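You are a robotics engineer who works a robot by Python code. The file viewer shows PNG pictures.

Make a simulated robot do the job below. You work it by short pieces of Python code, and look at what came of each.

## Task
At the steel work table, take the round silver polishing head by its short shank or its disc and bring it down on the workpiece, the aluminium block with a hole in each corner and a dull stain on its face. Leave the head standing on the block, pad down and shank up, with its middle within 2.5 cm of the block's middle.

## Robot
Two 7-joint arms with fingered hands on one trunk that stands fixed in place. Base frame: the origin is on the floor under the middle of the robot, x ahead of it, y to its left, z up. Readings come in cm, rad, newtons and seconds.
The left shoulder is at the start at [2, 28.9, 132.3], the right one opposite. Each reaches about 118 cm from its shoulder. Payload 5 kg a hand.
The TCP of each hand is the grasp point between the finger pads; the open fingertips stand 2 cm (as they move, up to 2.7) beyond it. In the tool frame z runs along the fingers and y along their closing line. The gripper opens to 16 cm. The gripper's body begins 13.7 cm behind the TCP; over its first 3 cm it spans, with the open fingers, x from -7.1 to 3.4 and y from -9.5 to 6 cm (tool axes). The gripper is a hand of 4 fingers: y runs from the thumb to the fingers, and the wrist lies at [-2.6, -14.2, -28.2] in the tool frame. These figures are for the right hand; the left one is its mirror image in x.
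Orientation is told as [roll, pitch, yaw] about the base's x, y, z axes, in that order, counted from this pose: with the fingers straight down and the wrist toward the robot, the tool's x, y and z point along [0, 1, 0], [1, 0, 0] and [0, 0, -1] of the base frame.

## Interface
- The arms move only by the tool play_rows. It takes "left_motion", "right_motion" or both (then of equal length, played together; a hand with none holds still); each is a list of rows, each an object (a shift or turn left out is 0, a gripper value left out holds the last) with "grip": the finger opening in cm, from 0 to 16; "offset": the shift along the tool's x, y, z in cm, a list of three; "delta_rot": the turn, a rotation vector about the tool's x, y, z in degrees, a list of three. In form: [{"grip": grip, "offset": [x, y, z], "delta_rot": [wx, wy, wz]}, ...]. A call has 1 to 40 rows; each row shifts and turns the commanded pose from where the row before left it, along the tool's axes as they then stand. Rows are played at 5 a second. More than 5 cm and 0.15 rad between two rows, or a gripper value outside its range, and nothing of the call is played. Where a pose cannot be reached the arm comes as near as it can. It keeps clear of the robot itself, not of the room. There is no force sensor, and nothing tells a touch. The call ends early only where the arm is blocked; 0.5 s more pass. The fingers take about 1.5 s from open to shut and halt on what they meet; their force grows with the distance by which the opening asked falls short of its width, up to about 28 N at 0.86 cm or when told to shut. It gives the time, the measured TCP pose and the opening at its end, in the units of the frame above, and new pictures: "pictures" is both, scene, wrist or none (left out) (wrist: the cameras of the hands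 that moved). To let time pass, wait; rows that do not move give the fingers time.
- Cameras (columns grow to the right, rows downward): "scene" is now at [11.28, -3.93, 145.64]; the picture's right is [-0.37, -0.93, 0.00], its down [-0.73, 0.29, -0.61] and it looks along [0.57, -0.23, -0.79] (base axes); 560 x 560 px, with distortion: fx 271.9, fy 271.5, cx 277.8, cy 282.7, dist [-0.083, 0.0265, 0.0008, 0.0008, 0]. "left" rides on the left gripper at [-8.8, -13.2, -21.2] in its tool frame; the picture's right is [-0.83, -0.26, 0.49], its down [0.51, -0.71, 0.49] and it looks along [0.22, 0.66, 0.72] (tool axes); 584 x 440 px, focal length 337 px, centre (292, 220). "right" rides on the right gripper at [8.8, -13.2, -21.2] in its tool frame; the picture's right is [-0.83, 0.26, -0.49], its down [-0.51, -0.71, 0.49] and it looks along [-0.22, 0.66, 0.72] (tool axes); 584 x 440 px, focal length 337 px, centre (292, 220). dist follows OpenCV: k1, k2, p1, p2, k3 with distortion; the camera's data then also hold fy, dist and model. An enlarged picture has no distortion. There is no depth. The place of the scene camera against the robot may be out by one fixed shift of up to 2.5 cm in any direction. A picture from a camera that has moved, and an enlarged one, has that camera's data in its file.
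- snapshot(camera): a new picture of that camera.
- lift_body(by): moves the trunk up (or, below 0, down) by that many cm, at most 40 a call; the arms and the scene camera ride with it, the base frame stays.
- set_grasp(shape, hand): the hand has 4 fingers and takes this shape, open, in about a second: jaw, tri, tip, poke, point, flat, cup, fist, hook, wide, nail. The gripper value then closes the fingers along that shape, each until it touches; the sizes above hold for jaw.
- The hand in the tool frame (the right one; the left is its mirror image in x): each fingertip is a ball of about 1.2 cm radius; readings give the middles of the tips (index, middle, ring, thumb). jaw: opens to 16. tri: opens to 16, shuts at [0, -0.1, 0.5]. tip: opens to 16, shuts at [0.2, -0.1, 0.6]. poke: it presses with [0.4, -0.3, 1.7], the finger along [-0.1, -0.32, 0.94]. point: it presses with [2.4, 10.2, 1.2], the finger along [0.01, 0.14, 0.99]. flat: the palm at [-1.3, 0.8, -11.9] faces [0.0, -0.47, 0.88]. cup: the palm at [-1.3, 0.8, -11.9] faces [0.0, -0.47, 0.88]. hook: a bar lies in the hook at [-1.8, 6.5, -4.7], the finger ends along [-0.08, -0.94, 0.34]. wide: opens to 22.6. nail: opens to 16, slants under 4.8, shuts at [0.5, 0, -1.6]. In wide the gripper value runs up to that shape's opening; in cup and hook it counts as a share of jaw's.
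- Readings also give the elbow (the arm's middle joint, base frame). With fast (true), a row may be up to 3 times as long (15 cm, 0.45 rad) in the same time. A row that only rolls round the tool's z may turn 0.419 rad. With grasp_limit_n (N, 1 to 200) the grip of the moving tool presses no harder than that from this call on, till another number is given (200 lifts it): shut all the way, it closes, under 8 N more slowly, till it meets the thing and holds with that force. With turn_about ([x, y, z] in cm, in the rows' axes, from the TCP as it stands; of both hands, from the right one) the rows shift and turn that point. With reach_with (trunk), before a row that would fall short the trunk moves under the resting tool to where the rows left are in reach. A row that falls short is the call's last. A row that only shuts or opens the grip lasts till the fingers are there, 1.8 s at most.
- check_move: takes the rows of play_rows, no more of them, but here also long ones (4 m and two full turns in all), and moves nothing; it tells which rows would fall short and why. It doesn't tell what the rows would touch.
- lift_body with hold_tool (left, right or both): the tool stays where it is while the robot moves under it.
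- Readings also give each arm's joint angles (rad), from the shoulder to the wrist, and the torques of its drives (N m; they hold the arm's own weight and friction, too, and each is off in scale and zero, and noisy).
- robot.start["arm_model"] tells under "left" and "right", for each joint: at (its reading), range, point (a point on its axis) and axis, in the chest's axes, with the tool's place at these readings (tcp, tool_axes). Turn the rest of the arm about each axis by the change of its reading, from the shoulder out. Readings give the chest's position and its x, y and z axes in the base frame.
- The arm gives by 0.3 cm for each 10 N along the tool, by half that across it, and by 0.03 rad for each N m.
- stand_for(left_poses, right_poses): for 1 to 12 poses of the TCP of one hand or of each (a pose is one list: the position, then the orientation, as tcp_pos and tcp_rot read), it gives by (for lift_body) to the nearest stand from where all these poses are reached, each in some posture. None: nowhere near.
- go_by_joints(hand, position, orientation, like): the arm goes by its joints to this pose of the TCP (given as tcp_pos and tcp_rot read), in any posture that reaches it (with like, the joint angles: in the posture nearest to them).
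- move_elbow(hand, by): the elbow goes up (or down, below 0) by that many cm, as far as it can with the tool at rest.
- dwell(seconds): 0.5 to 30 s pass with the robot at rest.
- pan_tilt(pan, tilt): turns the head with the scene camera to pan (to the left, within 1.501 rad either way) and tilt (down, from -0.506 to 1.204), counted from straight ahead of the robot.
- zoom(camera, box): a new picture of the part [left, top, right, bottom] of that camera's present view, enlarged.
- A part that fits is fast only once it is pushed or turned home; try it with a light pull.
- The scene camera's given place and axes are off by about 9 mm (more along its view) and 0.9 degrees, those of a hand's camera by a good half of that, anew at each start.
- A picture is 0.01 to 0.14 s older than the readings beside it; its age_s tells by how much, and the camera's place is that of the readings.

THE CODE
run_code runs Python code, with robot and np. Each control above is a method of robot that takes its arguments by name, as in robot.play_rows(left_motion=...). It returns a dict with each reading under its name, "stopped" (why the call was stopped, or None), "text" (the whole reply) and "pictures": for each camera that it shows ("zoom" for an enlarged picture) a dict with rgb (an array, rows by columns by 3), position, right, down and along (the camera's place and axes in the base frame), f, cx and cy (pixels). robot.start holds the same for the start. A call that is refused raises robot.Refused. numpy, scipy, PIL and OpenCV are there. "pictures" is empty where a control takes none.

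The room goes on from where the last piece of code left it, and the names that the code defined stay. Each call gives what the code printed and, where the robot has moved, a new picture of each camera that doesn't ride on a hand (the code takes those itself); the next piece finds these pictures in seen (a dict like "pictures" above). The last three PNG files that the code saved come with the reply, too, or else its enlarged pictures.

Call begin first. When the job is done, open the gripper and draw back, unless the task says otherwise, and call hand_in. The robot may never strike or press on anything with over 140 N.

Request:
begin()

```text
The code runs in /workdir/runs/start0.
time_s: 0.0
left_tcp_pos: [74.8, 20.28, 112.52]
left_tcp_rot: [0.003, 0.001, 0.002]
left_opening: 15.96
left_shape: jaw
left_fingertips: [[-1.1, 9.1, 0.47], [1.99, 9.18, 0.62], [4.83, 9.38, -0.05], [0.01, -9.32, 0.41]]
left_joint angles: [2.59, -0.112, 0.031, 1.813, 0.094, -0.12, 0.023]
left_joint torques: [40.23, 6.12, -2.67, -16.31, -0.29, 3.58, 0.39]
left_elbow: [28.36, 23.87, 168.41]
right_tcp_pos: [69.14, -45.39, 105.23]
right_tcp_rot: [0.002, 0.0, 0.0]
right_opening: 15.97
right_shape: jaw
right_fingertips: [[1.1, 9.13, 0.47], [-1.86, 9.29, 0.57], [-4.79, 9.32, -0.01], [0.08, -9.26, 0.31]]
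right_joint angles: [2.58, 0.389, -0.147, 1.915, -0.354, 0.016, -0.061]
right_joint torques: [40.55, -12.5, 5.98, -14.35, 0.11, 4.21, 0.02]
right_elbow: [27.19, -46.43, 165.41]
trunk travel left (down, up): [-32.5, 36.5]
chest position: [1.12, -0.28, 132.33]
chest axes: [[1.0, 0.0, -0.0076], [0.0, 1.0, 0.0019], [0.0076, -0.0018, 1.0]]
head pan, tilt: [-0.38, 0.906]
at 0 s; pictures: scene
```

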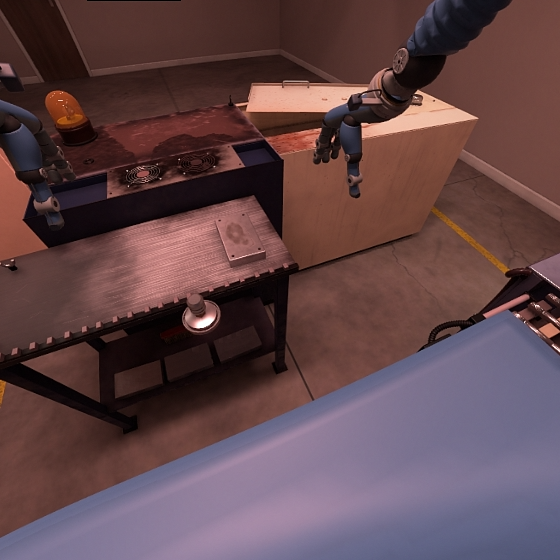

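```python
print(robot.start.keys())
s=robot.start['pictures']['scene']
print({k:v for k,v in s.items() if k!='rgb'})
z=robot.zoom(camera='scene',box=[150,190,310,350])
print({k:v for k,v in z['pictures']['zoom'].items() if k!='rgb'})
from PIL import Image
Image.fromarray(z['pictures']['zoom']['rgb']).save('z.png')
for c in ['left','right']:
    r=robot.snapshot(camera=c)
    Image.fromarray(r['pictures'][c]['rgb']).save(c+'.png')
    print({k:v for k,v in r['pictures'][c].items() if k!='rgb'})
print(robot.start['arm_model'])
```

```text
dict_keys(['stopped', 'text', 'time_s', 'left_tcp_pos', 'left_tcp_rot', 'left_opening', 'left_shape', 'left_fingertips', 'left_joint angles', 'left_joint torques', 'left_elbow', 'right_tcp_pos', 'right_tcp_rot', 'right_opening', 'right_shape', 'right_fingertips', 'right_joint angles', 'right_joint torques', 'right_elbow', 'trunk travel left (down, up)', 'chest position', 'chest axes', 'head pan, tilt', 'pictures', 'arm_model'])
{'position': array([ 11.28,  -3.93, 145.64]), 'right': array([-0.3719, -0.9283,  0.0011]), 'down': array([-0.7348,  0.2937, -0.6114]), 'along': array([ 0.5672, -0.2282, -0.7913]), 'f': 271.9, 'cx': 277.8, 'cy': 282.7, 'fy': 271.5, 'dist': array([-0.083 ,  0.0265,  0.0008,  0.0008,  0.    ]), 'model': 'radial', 'age_s': 0.03}
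{'position': array([ 11.28,  -3.93, 145.64]), 'right': array([-0.3719, -0.9283,  0.0011]), 'down': array([-0.7348,  0.2937, -0.6114]), 'along': array([ 0.5672, -0.2282, -0.7913]), 'f': 925.6, 'cx': 448.5, 'cy': 325.2, 'age_s': 0.03}
{'position': array([ 61.68,  11.49, 133.67]), 'right': array([-0.26  , -0.8338, -0.4871]), 'down': array([-0.7087,  0.5074, -0.4902]), 'along': array([ 0.6559,  0.2177, -0.7228]), 'f': 336.6, 'cx': 292.0, 'cy': 220.0, 'age_s': 0.048}
{'position': array([ 56.03, -36.51, 126.43]), 'right': array([ 0.2571, -0.8356,  0.4855]), 'down': array([-0.71  , -0.5042, -0.4918]), 'along': array([ 0.6556, -0.2183, -0.7229]), 'f': 336.6, 'cx': 292.0, 'cy': 220.0, 'age_s': 0.02}
{'left': {'at': [2.58937, -0.11205, 0.03142, 1.81427, 0.09442, -0.12095, 0.02217], 'range': [[-1.15192, 2.96706], [-0.40143, 2.56563], [-2.56563, 2.56563], [0.03491, 2.51327], [-2.86234, 2.86234], [-2.00713, 2.00713], [-3.00197, 3.00197]], 'point': [[0.99, 21.07, 0.06], [0.99, 29.15, 0.05], [7.9, 27.67, 11.45], [26.97, 24.11, 36.26], [38.71, 23.65, 29.3], [58.47, 23.52, 9.36], [61.84, 23.51, 5.02]], 'axis': [[0.0, -1.0, 0.0019], [-0.8553, 0.001, 0.5181], [-0.5149, 0.1102, -0.8501], [0.0848, 0.9934, 0.0774], [-0.7038, 0.0047, 0.7104], [-0.0179, -0.9998, -0.011], [-0.613, 0.0022, 0.7901]], 'slides': [False, False, False, False, False, False, False], 'tcp': [73.1, 20.8, -18.62], 'tool_axes': [[0.0003, 1.0, -0.0026], [0.9999, -0.0003, 0.014], [0.014, -0.0026, -0.9999]]}, 'right': {'at': [2.57977, 0.38991, -0.14713, 1.9141, -0.35448, 0.01588, -0.06109], 'range': [[-1.15192, 2.96706], [-0.40143, 2.56563], [-2.56563, 2.56563], [0.03491, 2.51327], [-2.86234, 2.86234], [-2.00713, 2.00713], [-3.00197, 3.00197]], 'point': [[0.99, -20.58, 0.14], [0.99, -28.66, 0.15], [7.52, -33.74, 10.72], [25.57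, -46.07, 33.39], [36.04, -47.48, 24.73], [52.9, -47.51, 2.29], [56.27, -47.53, -2.06]], 'axis': [[0.0, -1.0, 0.0019], [0.8503, -0.001, -0.5263], [0.4868, -0.3787, 0.7872], [0.3226, 0.9154, 0.241], [0.6006, -0.0012, -0.7996], [-0.0486, -0.9982, -0.0351], [0.6131, -0.0021, -0.79]], 'slides': [False, False, False, False, False, False, False], 'tcp': [67.54, -44.95, -25.71], 'tool_axes': [[0.0004, 1.0, -0.0024], [0.9999, -0.0004, 0.0143], [0.0143, -0.0024, -0.9999]]}}
at 0 s; pictures: z.png, left.png, right.png
```

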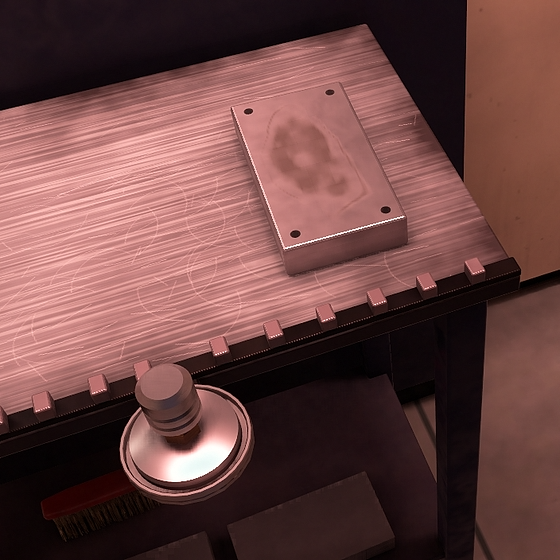

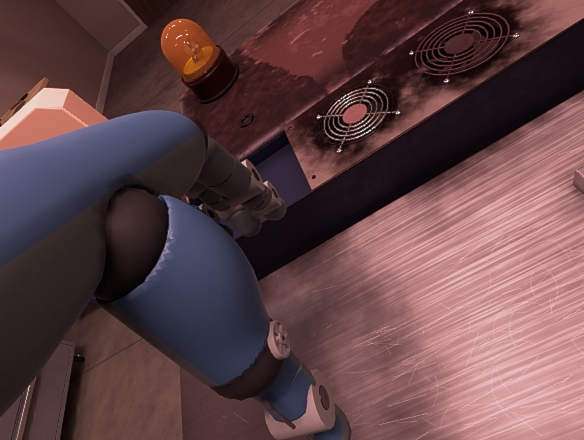

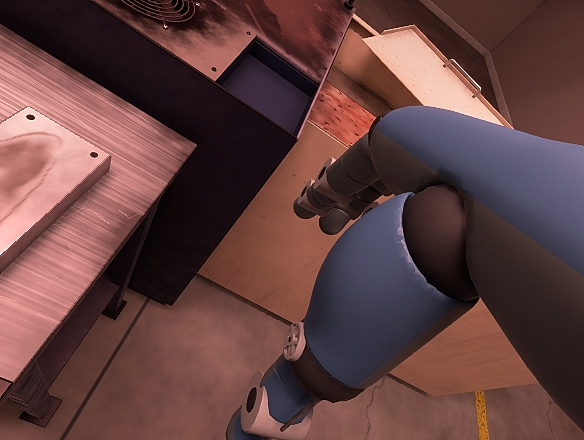

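```python
z=robot.zoom(camera='scene',box=[160,270,245,355])
Image.fromarray(z['pictures']['zoom']['rgb']).save('z.png')
Z1=z['pictures']['zoom']
r=robot.pan_tilt(pan=0.1,tilt=0.9)
print(r['text'])
S2=r['pictures']['scene']
Image.fromarray(S2['rgb']).resize((1120,1120),Image.LANCZOS).save('s.png')
```

```text
time_s: 1.3
left_tcp_pos: [74.87, 20.46, 112.36]
left_tcp_rot: [0.003, 0.001, 0.002]
left_opening: 15.96
left_shape: jaw
left_fingertips: [[-1.1, 9.1, 0.47], [1.99, 9.18, 0.62], [4.83, 9.38, -0.05], [0.01, -9.32, 0.41]]
left_joint angles: [2.588, -0.113, 0.031, 1.813, 0.094, -0.122, 0.023]
left_joint torques: [39.52, 6.37, -2.72, -16.34, -0.3, 3.42, 0.41]
left_elbow: [28.53, 23.63, 168.01]
right_tcp_pos: [69.11, -45.35, 105.22]
right_tcp_rot: [0.002, 0.0, 0.0]
right_opening: 15.97
right_shape: jaw
right_fingertips: [[1.1, 9.13, 0.47], [-1.86, 9.29, 0.57], [-4.79, 9.32, -0.01], [0.08, -9.26, 0.31]]
right_joint angles: [2.58, 0.391, -0.147, 1.913, -0.354, 0.014, -0.061]
right_joint torques: [38.85, -12.5, 6.53, -15.16, -0.16, 4.05, -0.15]
right_elbow: [26.91, -46.41, 165.4]
trunk travel left (down, up): [-32.5, 36.5]
chest position: [1.09, -0.29, 132.33]
chest axes: [[1.0, 0.0, -0.0076], [0.0, 1.0, 0.0019], [0.0076, -0.0019, 1.0]]
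head pan, tilt: [0.099, 0.899]
at 1 s; pictures: scene, z.png, s.png
```

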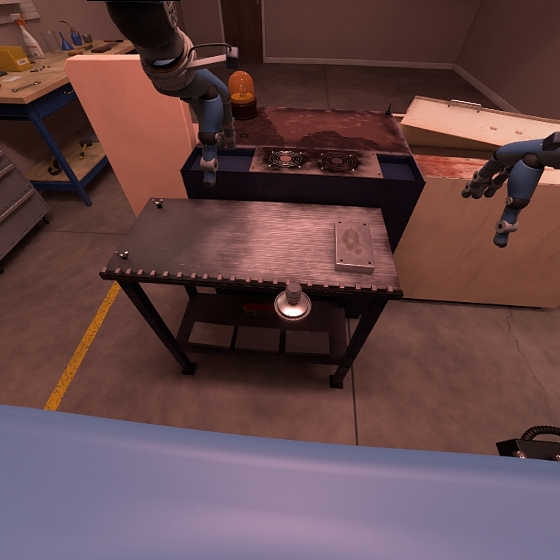

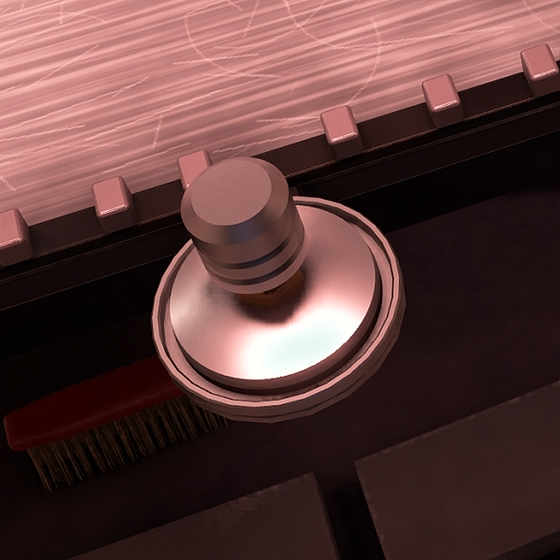

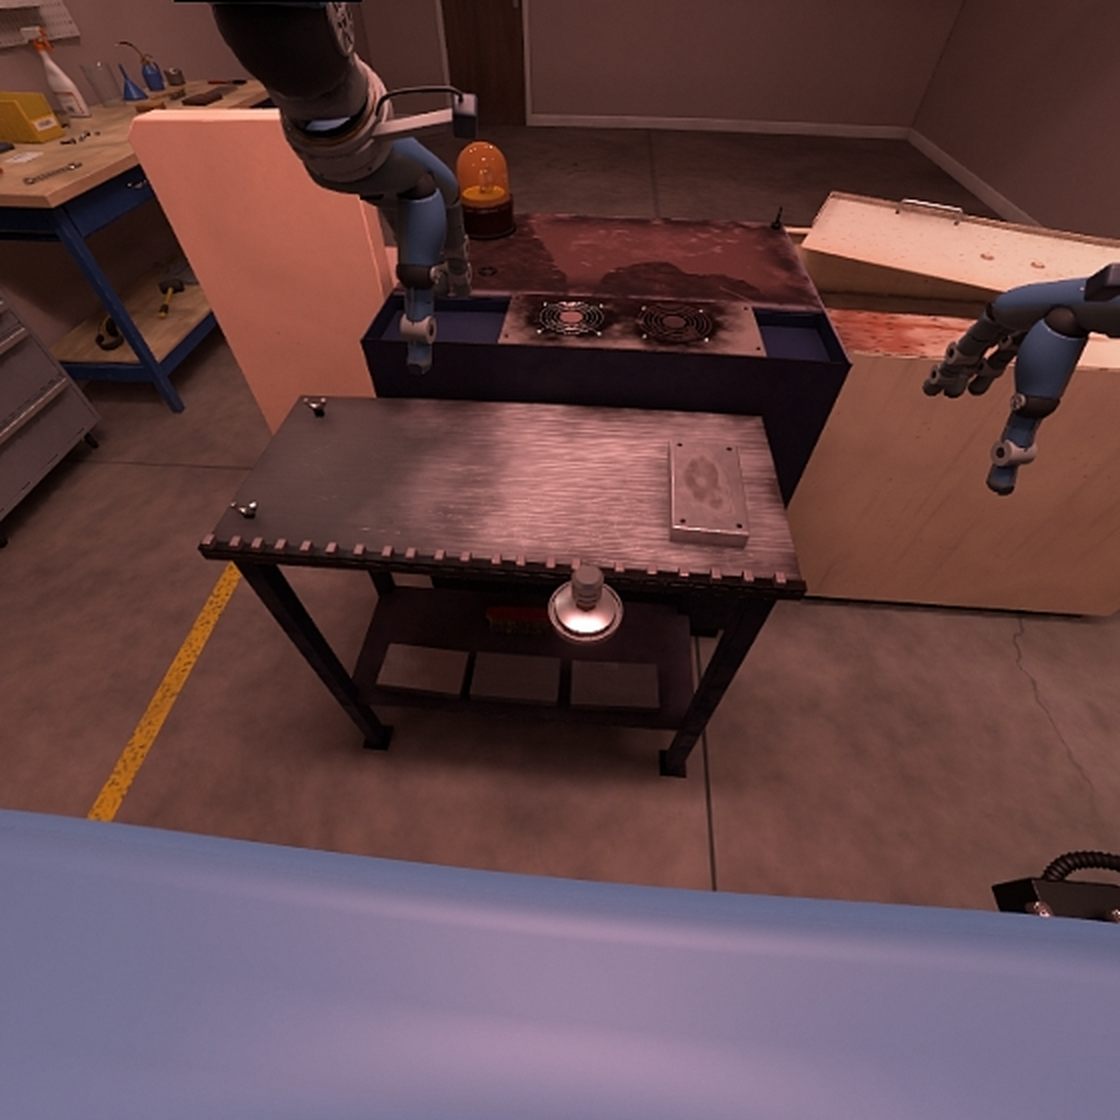

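```python
import cv2
from scipy.spatial.transform import Rotation as Ro
def ray(p,u,v):
    if 'dist' in p and p.get('dist') is not None:
        K=np.array([[p['f'],0,p['cx']],[0,p.get('fy',p['f']),p['cy']],[0,0,1]])
        x,y=cv2.undistortPoints(np.array([[[u,v]]],float),K,np.array(p['dist']))[0,0]
    else:
        x=(u-p['cx'])/p['f'];y=(v-p['cy'])/p['f']
    d=x*np.array(p['right'])+y*np.array(p['down'])+np.array(p['along'])
    return np.array(p['position']),d/np.linalg.norm(d)
def tri(*obs):
    A=np.zeros((3,3));b=np.zeros(3);rs=[ray(*o) for o in obs]
    for o,d in rs:
        M=np.eye(3)-np.outer(d,d);A+=M;b+=M@o
    X=np.linalg.solve(A,b)
    return X.round(2),[round(float(np.linalg.norm(np.cross(X-o,d))),2) for o,d in rs]
def onz(p,u,v,z):
    o,d=ray(p,u,v);return (o+d*(z-o[2])/d[2]).round(2)
def proj(p,X):
    X=np.array(X,float)-p['position'];x=X@p['right'];y=X@p['down'];z=X@p['along']
    return np.array([p['cx']+p['f']*x/z,p['cy']+p['f']*y/z])
Z0={'position': np.array([ 11.28,  -3.93, 145.64]), 'right': np.array([-0.3719, -0.9283,  0.0011]), 'down': np.array([-0.7348,  0.2937, -0.6114]), 'along': np.array([ 0.5672, -0.2282, -0.7913]), 'f': 925.6, 'cx': 448.5, 'cy': 325.2}
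R0=robot.snapshot(camera='right')['pictures']['right']
print(tri((Z0,248,111),(R0,30,117)))
print(tri((Z0,330,92),(R0,94,154)))
print(tri((Z0,366,25),(R0,197,144)))
print(Z1['rgb'].shape,{k:v for k,v in Z1.items() if k!='rgb'})
```

```text
(array([ 83.56, -12.46,  87.89]), [0.25, 0.25])
(array([ 83.39, -20.59,  87.94]), [0.22, 0.22])
(array([ 98.22, -28.96,  84.02]), [0.12, 0.12])
(560, 560, 3) {'position': array([ 11.28,  -3.93, 145.64]), 'right': array([-0.3719, -0.9283,  0.0011]), 'down': array([-0.7348,  0.2937, -0.6114]), 'along': array([ 0.5672, -0.2282, -0.7913]), 'f': 1740.7, 'cx': 770.3, 'cy': 84.9, 'age_s': 0.03}
at 1 s; pictures: none, as the robot has not moved
```

```python
for uv in [(248,111),(330,92),(295,233),(386,210),(232,108),(341,82),(283,248),(405,216)]:
    print(uv,onz(Z0,*uv,87.9))
print('base',onz(Z0,288,274,84),onz(Z0,408,245,84),onz(Z0,520,262,84))
for z in [80,84,88,92,96]:
    print(z,'top',onz(Z1,232,195,z),'rim c',onz(Z1,278,302,z), 'rim l/r', onz(Z1,152,320,z),onz(Z1,405,285,z))
```

```text
(248, 111) [ 83.92 -12.38  87.9 ]
(330, 92) [ 83.74 -20.54  87.9 ]
(295, 233) [ 66.77 -12.11  87.9 ]
(386, 210) [ 66.48 -20.24  87.9 ]
(232, 108) [ 84.93 -11.06  87.9 ]
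(341, 82) [ 84.83 -22.01  87.9 ]
(283, 248) [ 65.47 -10.69  87.9 ]
(405, 216) [ 65.18 -21.53  87.9 ]
base [ 65.98 -10.72  84.  ] [ 65.3  -21.71  84.  ] [ 59.69 -30.25  84.  ]
80 top [61.54  2.19 80.  ] rim c [55.2   1.44 80.  ] rim l/r [56.33  6.67 80.  ] [53.99 -3.9  80.  ]
84 top [58.47  1.82 84.  ] rim c [52.53  1.11 84.  ] rim l/r [53.59  6.03 84.  ] [51.39 -3.9  84.  ]
88 top [55.41  1.45 88.  ] rim c [49.85  0.78 88.  ] rim l/r [50.84  5.38 88.  ] [48.79 -3.91 88.  ]
92 top [52.35  1.07 92.  ] rim c [47.17  0.46 92.  ] rim l/r [48.1   4.73 92.  ] [46.18 -3.91 92.  ]
96 top [49.29  0.7  96.  ] rim c [44.5   0.13 96.  ] rim l/r [45.35  4.09 96.  ] [43.58 -3.91 96.  ]
at 1 s; pictures: none, as the robot has not moved
```

```python
RB=np.array([[0,1,0],[1,0,0],[0,0,-1.]]).T
def Rm(rpy): return Ro.from_euler('xyz',rpy).as_matrix()@RB
last=robot.snapshot(camera='right')
def state():
    return robot.dwell(seconds=0.5)
def rows_to(p0,r0,p1,r1,step=3.0,astep=0.1,grip=None):
    p0=np.array(p0,float);p1=np.array(p1,float);A=Rm(r0);B=Rm(r1)
    rv=Ro.from_matrix(A.T@B).as_rotvec()
    n=max(1,int(np.ceil(max(np.linalg.norm(p1-p0)/step,np.linalg.norm(rv)/astep))))
    rows=[];C=A
    for i in range(n):
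        row={'offset':(C.T@((p1-p0)/n)).tolist(),'delta_rot':np.degrees(rv/n).tolist()}
        if grip is not None: row['grip']=grip
        rows.append(row);C=C@Ro.from_rotvec(rv/n).as_matrix()
    return rows
def brief(r,h='right'):
    print('t',r.get('time_s'),'stopped',r['stopped'],'pos',r[h+'_tcp_pos'],'rot',r[h+'_tcp_rot'],'open',r[h+'_opening'],'\n q',r[h+'_joint angles'],'elbow',r[h+'_elbow'],'\n tau',r[h+'_joint torques'],'\n tips',r[h+'_fingertips'])
cur=r
def go(p,rot=(0,0,0),step=3.0,astep=0.1,grip=None,pictures='wrist',h='right',**kw):
    global cur
    rows=rows_to(cur[h+'_tcp_pos'],cur[h+'_tcp_rot'],p,rot,step,astep,grip)
    cur=robot.play_rows(**{h+'_motion':rows},pictures=pictures,**kw)
    brief(cur,h)
    return cur
def save(p,name,scale=1):
    im=Image.fromarray(p['rgb'])
    if scale!=1: im=im.resize((int(im.width*scale),int(im.height*scale)),Image.LANCZOS)
    im.save(name)
rows=rows_to(cur['right_tcp_pos'],cur['right_tcp_rot'],[54,-16,106],[0,0,0])
print(robot.check_move(right_motion=rows)['text'])
print(robot.stand_for(right_poses=[[53,1,86,0,0,0],[53,1,105,0,0,0],[75,-16,94,0,0,0],[75,-16,108,0,0,0]])['text'])
```

```text
every row is in reach
right fingertips at the last pose, as now bent (base frame): [[63.0, -14.7, 105.6], [63.1, -17.7, 105.5], [63.2, -20.6, 106.2], [44.6, -15.8, 105.8]]
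by: 0.0
at 1 s; pictures: scene
```

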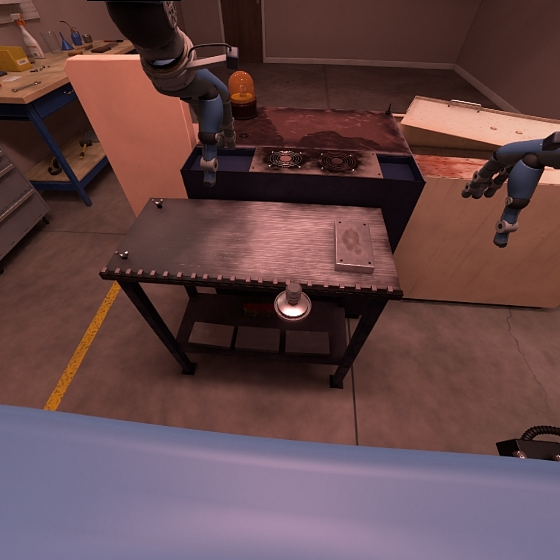

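```python
go([53,-14,106])
W1=cur['pictures']['right'];save(W1,'w.png',1.5)
```

```text
t 5.1 stopped None pos [52.8, -13.82, 106.15] rot [0.0, 0.0, 0.0] open 15.98 
 q [2.815, -0.297, 0.232, 2.396, 0.117, 0.264, 0.262] elbow [18.88, -14.65, 171.48] 
 tau [29.43, 12.98, -5.44, -10.62, 0.27, 3.97, -0.03] 
 tips [[1.1, 9.13, 0.47], [-1.86, 9.29, 0.57], [-4.79, 9.32, -0.01], [0.08, -9.26, 0.31]]
at 5 s; pictures: scene, w.png
```

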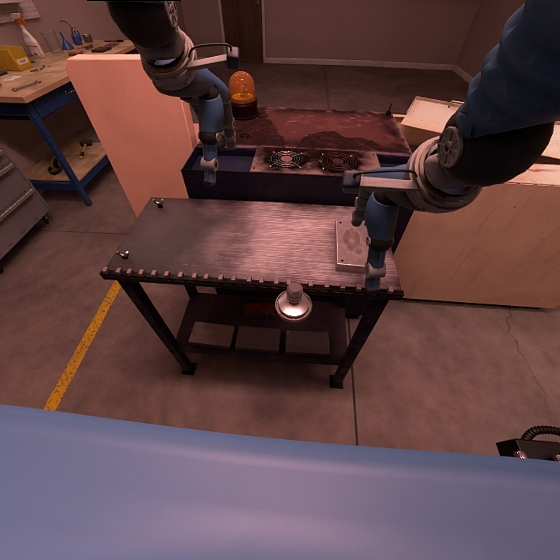

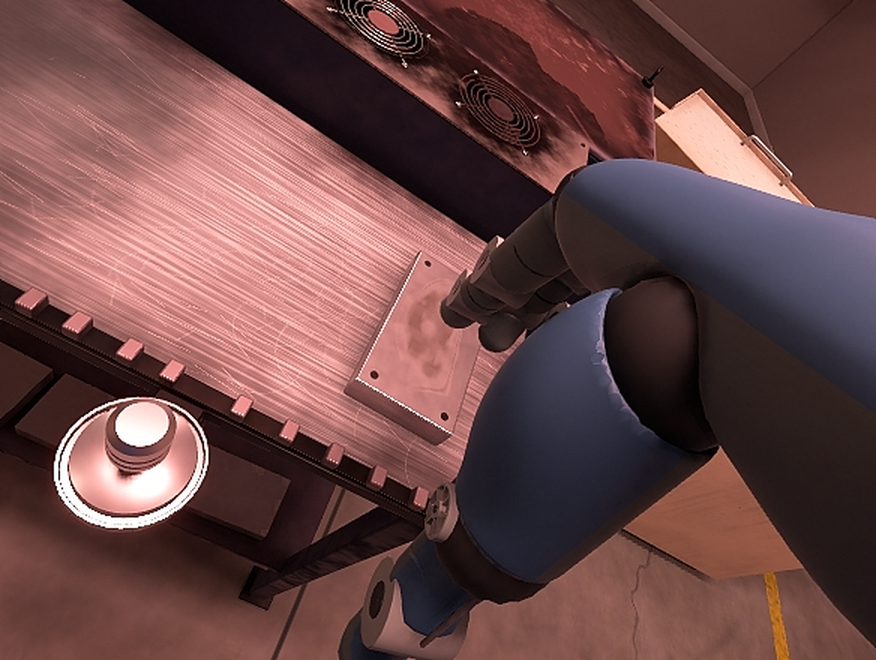

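```python
WZ1=robot.zoom(camera='right',box=[25,245,150,370])['pictures']['zoom'];save(WZ1,'a.png')
WB1=robot.zoom(camera='right',box=[200,155,350,305])['pictures']['zoom'];save(WB1,'b.png')
print(WZ1['rgb'].shape)
go([44,4,101])
W2=cur['pictures']['right'];save(W2,'w.png',1.5)
```

```text
(440, 584, 3)
t 7.5 stopped None pos [44.13, 4.03, 100.93] rot [0.0, 0.0, 0.0] open 15.98 
 q [2.745, -0.405, 0.759, 2.327, 1.171, 0.513, -0.394] elbow [19.56, -9.05, 168.45] 
 tau [24.22, 24.58, -2.09, -8.33, -1.02, 3.62, -0.04] 
 tips [[1.1, 9.13, 0.47], [-1.86, 9.29, 0.57], [-4.79, 9.32, -0.01], [0.08, -9.26, 0.31]]
at 8 s; pictures: scene, a.png, b.png, w.png
```

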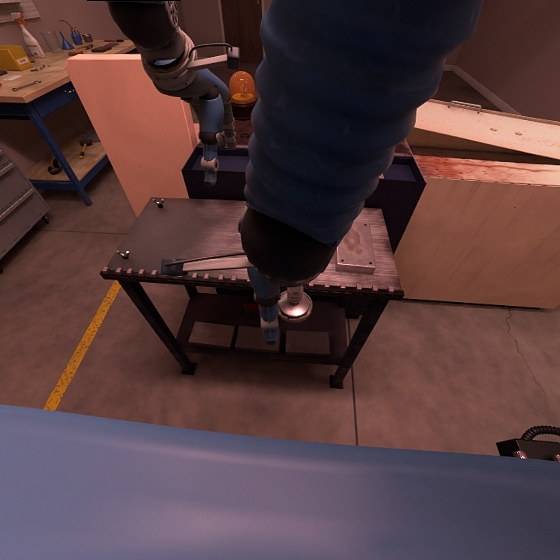

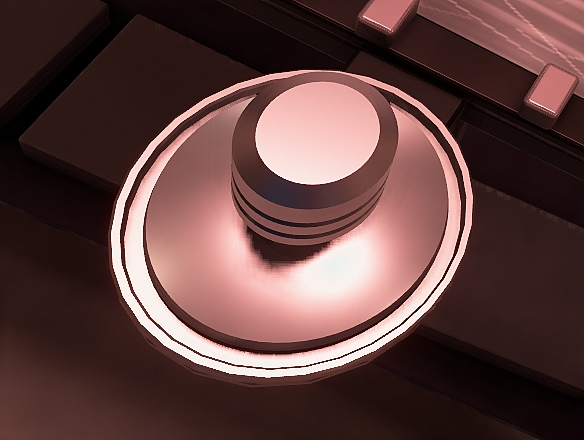

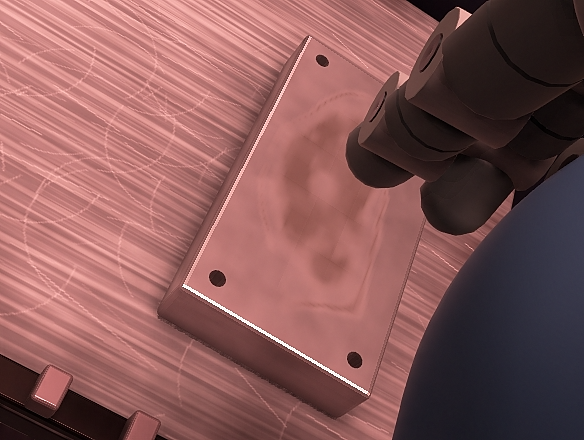

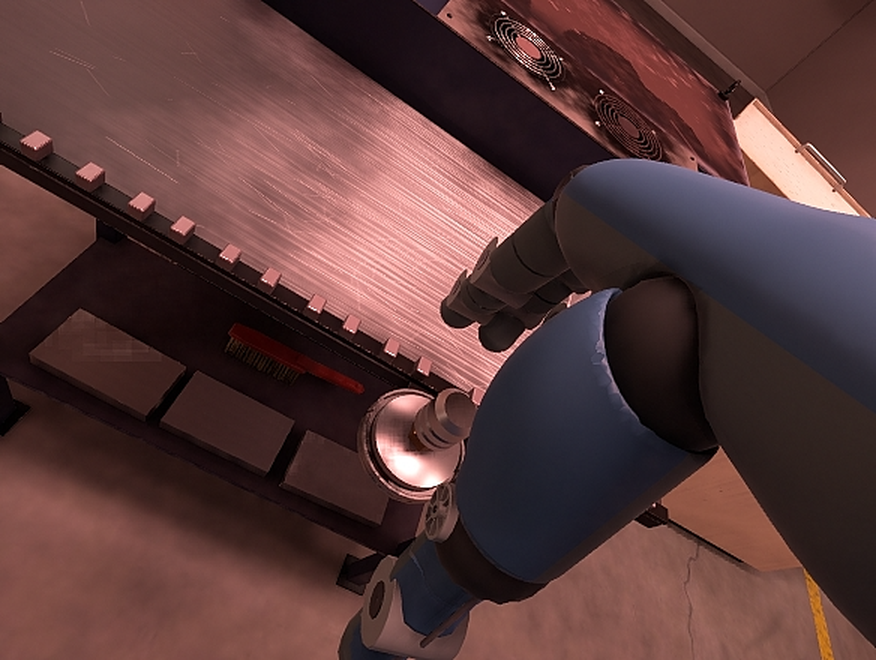

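```python
WZ2=robot.zoom(camera='right',box=[225,245,335,345])['pictures']['zoom'];save(WZ2,'a.png')
print('top',tri((WZ1,317,133),(Z1,231,191)))
print('top',tri((WZ1,317,133),(W2,460/1.5,411/1.5)))
for a,b in [((248,111),(322,61)),((295,233),(217,278)),((386,210),(354,359)),((283,248),(183,286)),((405,216),(369,395))]:
    print(tri((Z0,*a),(WB1,*b)))
print(tri((R0,30,117),(WB1,322,61)))
```

```text
top (array([51.06,  0.66, 93.83]), [0.24, 0.24])
top (array([51.1 ,  0.47, 93.53]), [0.0, 0.0])
(array([ 77.69, -11.77,  92.96]), [0.15, 0.15])
(array([ 64.94, -11.96,  89.86]), [0.13, 0.13])
(array([ 65.13, -19.86,  89.33]), [0.03, 0.03])
(array([ 63.63, -10.64,  89.92]), [0.18, 0.18])
(array([ 63.63, -21.04,  89.58]), [0.02, 0.02])
(array([ 83.07, -12.87,  88.2 ]), [0.0, 0.0])
at 8 s; pictures: a.png
```

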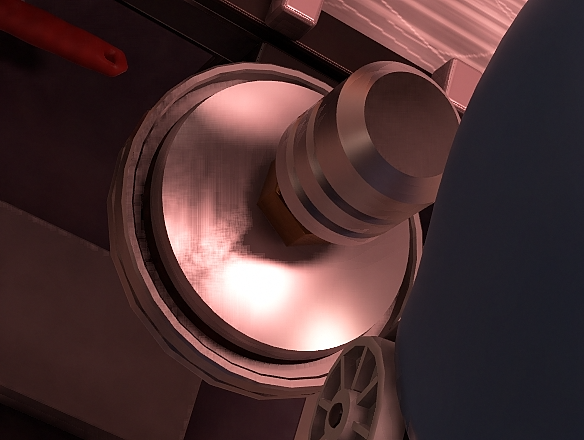

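```python
print('top',tri((WZ1,317,133),(WZ2,412,123)), tri((WZ1,317,133),(WZ2,412,123),(Z1,231,191)))
from scipy.optimize import least_squares
def fitcirc(obs,x0):
    def res(x):
        out=[]
        for p,pts in obs:
            for u,v in pts:
                o,d=ray(p,u,v);X=o+d*(x[2]-o[2])/d[2]
                out.append(np.hypot(X[0]-x[0],X[1]-x[1])-x[3])
        return out
    s=least_squares(res,x0);return s.x.round(2),np.abs(s.fun).max().round(2)
print('top flat',fitcirc([(WZ1,[(256,140),(380,125),(322,82),(310,184)]),(WZ2,[(364,122),(405,69),(420,177),(452,100)])],[51,0.5,93.6,1.3]))
print('disc top edge',fitcirc([(WZ1,[(145,230),(448,195),(280,342),(190,135),(400,295),(180,305)]),(WZ2,[(162,200),(255,80),(315,352),(200,300),(190,115)])],[51,0.5,86,4]))
print('holder',fitcirc([(WZ1,[(113,240),(472,200),(270,377),(300,70),(170,125)]),(WZ2,[(130,200),(245,63),(300,385),(170,310)])],[51,0.5,86,4]))
from PIL import ImageDraw
def overlay(p,circs,name):
    im=Image.fromarray(p['rgb']).convert('RGB');d=ImageDraw.Draw(im)
    for (x,y,z,r) in circs:
        pts=[tuple(proj(p,[x+r*np.cos(t),y+r*np.sin(t),z])) for t in np.linspace(0,2*np.pi,60)]
        d.line(pts,fill=(0,255,0),width=1)
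    im.save(name)
C=[(51.1,0.5,93.6,1.25),(51.1,0.5,93.1,1.7),(51.1,0.5,90,1.7),(51.1,0.5,86,4)]
overlay(WZ1,C,'a.png');overlay(WZ2,C,'b.png');overlay(Z1,C,'c.png')
```

```text
top (array([51.1 ,  0.48, 93.67]), [0.05, 0.05]) (array([50.98,  0.64, 93.95]), [0.23, 0.03, 0.25])
top flat (array([51.14,  0.44, 93.73,  1.42]), np.float64(0.09))
disc top edge (array([51.19,  0.48, 87.09,  3.89]), np.float64(0.06))
holder (array([51.13,  0.43, 86.79,  4.63]), np.float64(0.08))
at 8 s; pictures: a.png, b.png, c.png
```

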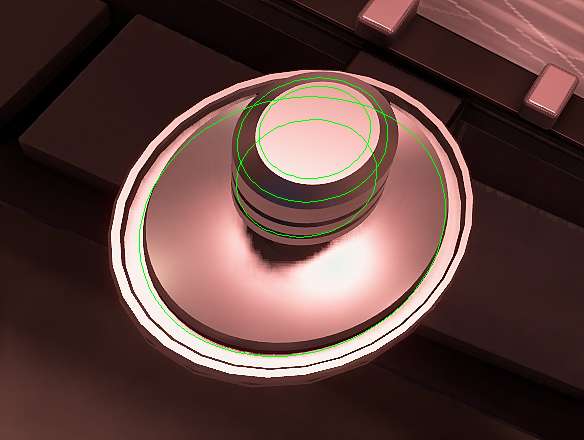

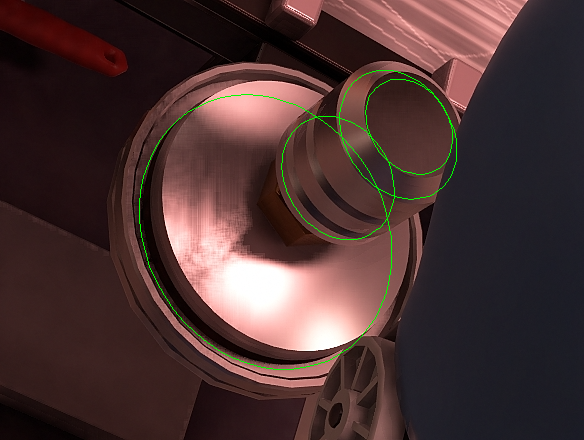

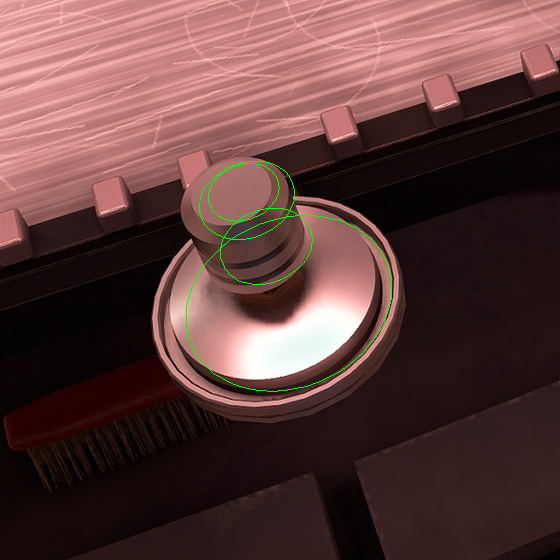

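```python
go([51.1,0.5,104],[0,0,0.3],pictures='none')
cur=robot.set_grasp(shape='tri',hand='right');brief(cur)
for g in [3.8,7.5]:
    cur=robot.play_rows(right_motion=[{'grip':g}]+[{}]*2,pictures='wrist');brief(cur)
    save(cur['pictures']['right'],f'w{g}.png',1.5)
```

```text
t 8.7 stopped None pos [50.81, 0.32, 104.13] rot [0.0, 0.006, 0.306] open 15.98 
 q [2.595, -0.066, 0.614, 2.295, 0.883, 0.476, -0.773] elbow [27.5, -23.82, 168.77] 
 tau [31.74, 15.38, 5.51, -9.92, -1.19, 2.63, -0.01] 
 tips [[1.1, 9.13, 0.47], [-1.86, 9.29, 0.57], [-4.79, 9.32, -0.01], [0.08, -9.26, 0.31]]
t 9.6 stopped None pos [50.85, 0.29, 104.11] rot [0.0, 0.002, 0.301] open 15.8 
 q [2.595, -0.068, 0.616, 2.297, 0.881, 0.485, -0.766] elbow [27.5, -23.82, 168.77] 
 tau [31.07, 13.38, 4.61, -11.5, -1.27, 2.93, -0.1] 
 tips [[1.44, 9.08, 0.48], [-1.51, 9.26, 0.66], [-4.52, -1.09, -7.96], [0.08, -9.26, 0.31]]
t 12.4 stopped None pos [50.86, 0.29, 104.09] rot [0.001, 0.002, 0.301] open 3.75 
 q [2.595, -0.066, 0.616, 2.297, 0.881, 0.485, -0.766] elbow [27.54, -23.92, 168.96] 
 tau [30.75, 14.27, 5.16, -9.75, -0.99, 2.8, 0.0] 
 tips [[1.55, 3.16, 0.67], [-1.66, 3.2, 0.51], [-4.51, -1.17, -8.52], [0.05, -3.18, 0.5]]
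t 13.8 stopped None pos [50.86, 0.29, 104.09] rot [0.001, 0.002, 0.301] open 7.31 
 q [2.595, -0.066, 0.616, 2.297, 0.881, 0.485, -0.766] elbow [27.54, -23.92, 168.96] 
 tau [31.41, 14.23, 5.2, -9.92, -1.24, 2.9, 0.0] 
 tips [[1.46, 4.92, 0.63], [-1.66, 5.0, 0.54], [-4.51, -1.17, -8.52], [-0.02, -5.12, 0.47]]
at 14 s; pictures: scene, w3.8.png, w7.5.png
```

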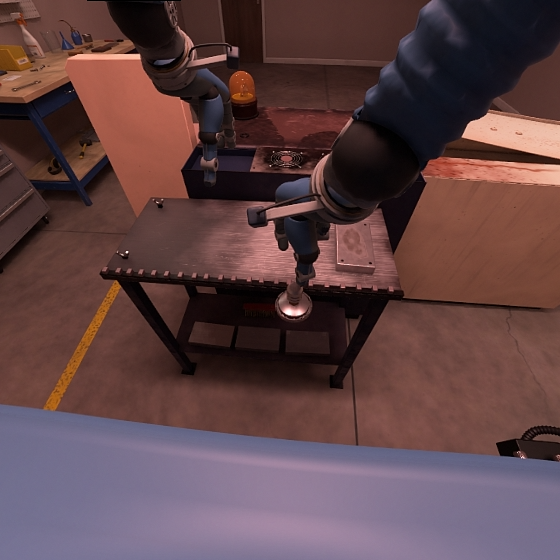

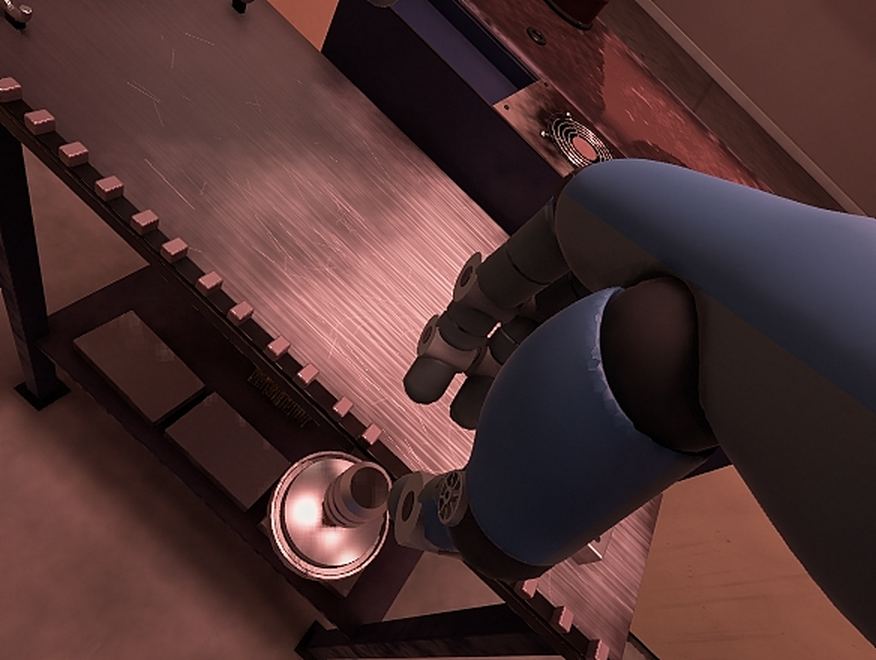

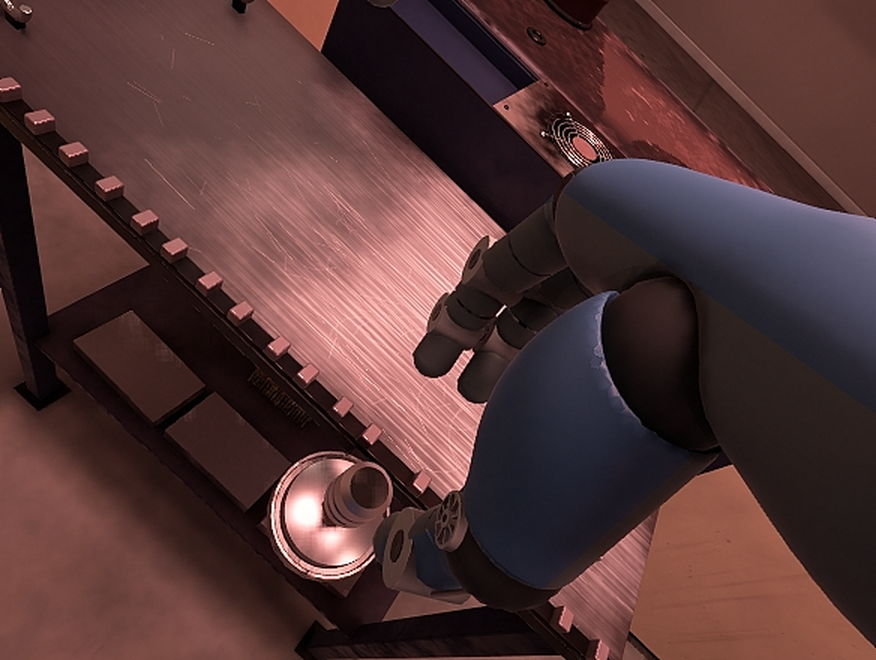

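```python
W3=cur['pictures']['right']
print('top',tri((WZ1,317,133),(WZ2,412,123),(W3,370/1.5,485/1.5)))
go([50.95,0.42,96.5],[0,0,0.3],step=2)
W4=cur['pictures']['right'];save(W4,'w.png',1.5)
WZ4=robot.zoom(camera='right',box=[200,210,380,390])['pictures']['zoom']
C=[(51.15,0.46,93.73,1.42),(51.15,0.46,93.2,1.9),(51.15,0.46,87.1,3.9)]
overlay(WZ4,C,'a.png')
```

```text
top (array([51.1 ,  0.47, 93.67]), [0.04, 0.06, 0.02])
t 15.1 stopped None pos [51.19, 0.46, 96.35] rot [0.0, 0.002, 0.301] open 7.33 
 q [2.374, -0.068, 0.609, 2.269, 0.716, 0.654, -0.679] elbow [35.2, -23.82, 162.14] 
 tau [34.59, 13.8, 6.8, -7.19, -1.66, 3.02, 0.03] 
 tips [[1.46, 4.92, 0.63], [-1.66, 5.0, 0.54], [-4.51, -1.17, -8.52], [0.09, -5.22, 0.53]]
at 15 s; pictures: scene, w.png, a.png
```

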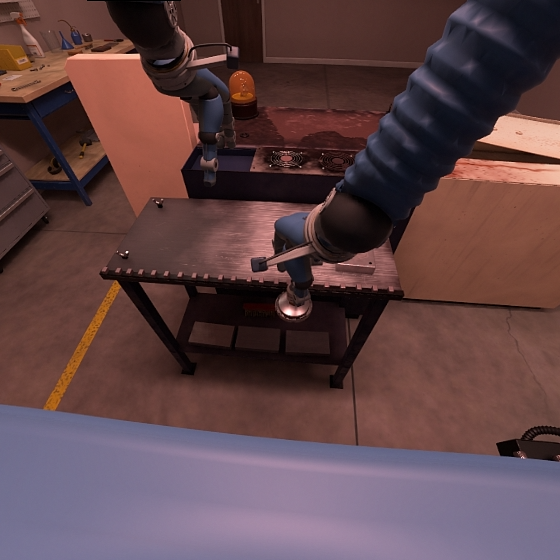

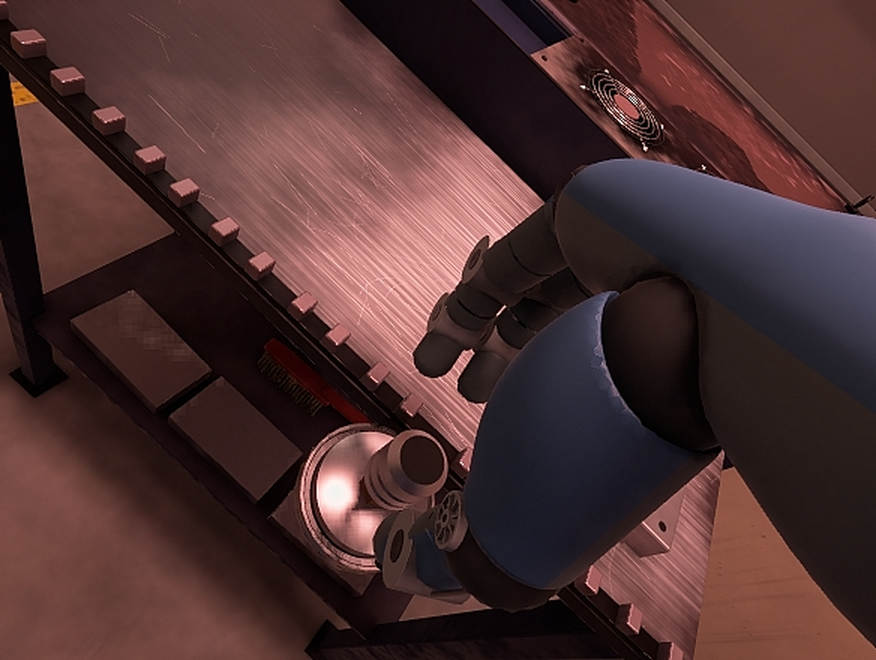

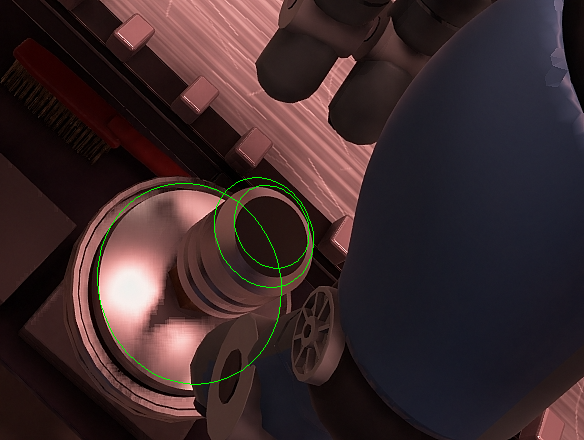

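```python
go([50.9,0.42,92.0],[0,0,0.3],step=1.2)
save(cur['pictures']['right'],'w0.png',1.5)
cur=robot.play_rows(right_motion=[{'grip':5.0},{'grip':4.2},{}],pictures='none');brief(cur)
cur=robot.play_rows(right_motion=[{'grip':0},{},{}],pictures='wrist',grasp_limit_n=22);brief(cur)
save(cur['pictures']['right'],'w.png',1.5)
WZ5=robot.zoom(camera='right',box=[200,210,380,390])['pictures']['zoom']
overlay(WZ5,C,'a.png')
```

```text
t 16.5 stopped None pos [50.85, 0.46, 91.97] rot [-0.004, -0.005, 0.302] open 7.33 
 q [2.251, -0.072, 0.593, 2.253, 0.627, 0.752, -0.637] elbow [38.19, -23.86, 158.02] 
 tau [35.29, 12.32, 8.6, -5.03, -1.71, 3.15, -0.09] 
 tips [[1.46, 4.92, 0.63], [-1.66, 5.0, 0.54], [-4.51, -1.17, -8.52], [0.09, -5.22, 0.53]]
t 18.5 stopped None pos [50.85, 0.44, 91.95] rot [-0.005, -0.006, 0.301] open 4.08 
 q [2.25, -0.072, 0.593, 2.251, 0.627, 0.752, -0.637] elbow [38.19, -23.86, 158.02] 
 tau [36.56, 10.91, 7.24, -4.93, -1.6, 3.25, 0.0] 
 tips [[1.5, 3.33, 0.62], [-1.56, 3.4, 0.72], [-4.45, -1.16, -8.6], [0.0, -3.4, 0.46]]
t 20.6 stopped None pos [50.84, 0.49, 92.1] rot [-0.005, -0.006, 0.301] open 2.61 
 q [2.248, -0.072, 0.593, 2.253, 0.625, 0.756, -0.635] elbow [38.31, -23.92, 158.06] 
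 tau [37.0, 10.5, 8.3, -5.0, -1.74, 3.32, 0.03] 
 tips [[1.52, 2.18, 0.62], [-1.55, 2.97, 0.59], [-4.48, -0.78, -10.13], [0.07, -2.32, 0.41]]
at 21 s; pictures: scene, w0.png, w.png, a.png
```

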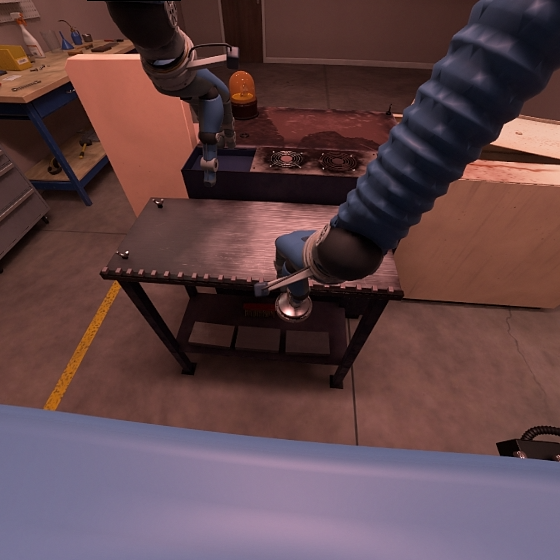

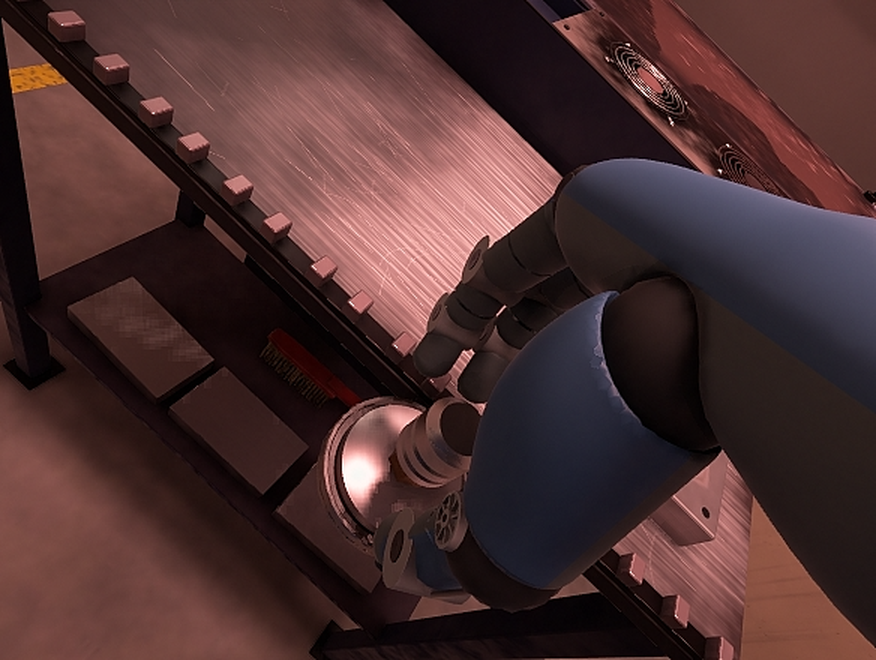

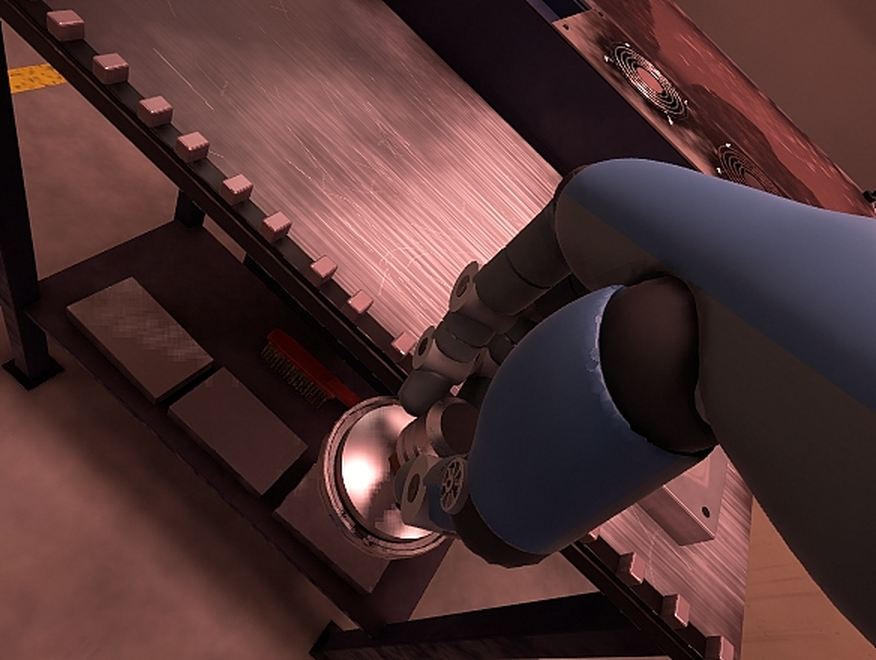

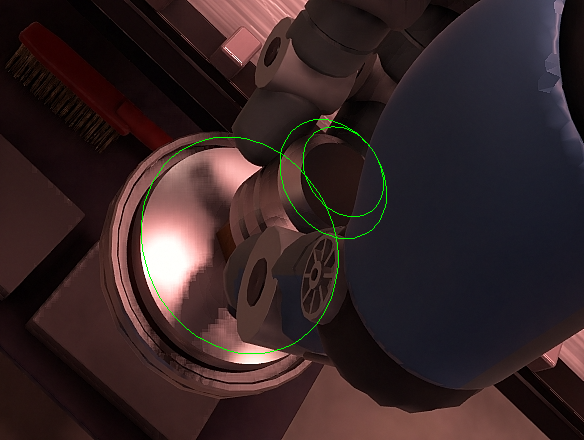

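```python
G0=cur
cur=robot.play_rows(right_motion=[{'offset':[0,0,-0.5]}]*5,pictures='wrist');brief(cur)
save(cur['pictures']['right'],'w.png',1.5)
WZ6=robot.zoom(camera='right',box=[200,210,380,390])['pictures']['zoom'];save(WZ6,'a.png')
save(robot.zoom(camera='scene',box=[245,250,345,350])['pictures']['zoom'],'b.png')
```

```text
t 22.1 stopped None pos [50.86, 0.46, 94.52] rot [-0.005, -0.004, 0.301] open 2.58 
 q [2.32, -0.07, 0.606, 2.269, 0.674, 0.709, -0.653] elbow [36.64, -23.75, 160.41] 
 tau [38.16, 12.64, 7.96, -7.43, -1.64, 3.53, 0.09] 
 tips [[1.52, 2.18, 0.62], [-1.62, 2.94, 0.59], [-4.5, -0.71, -10.22], [-0.04, -2.29, 0.44]]
at 22 s; pictures: scene, w.png, a.png, b.png
```

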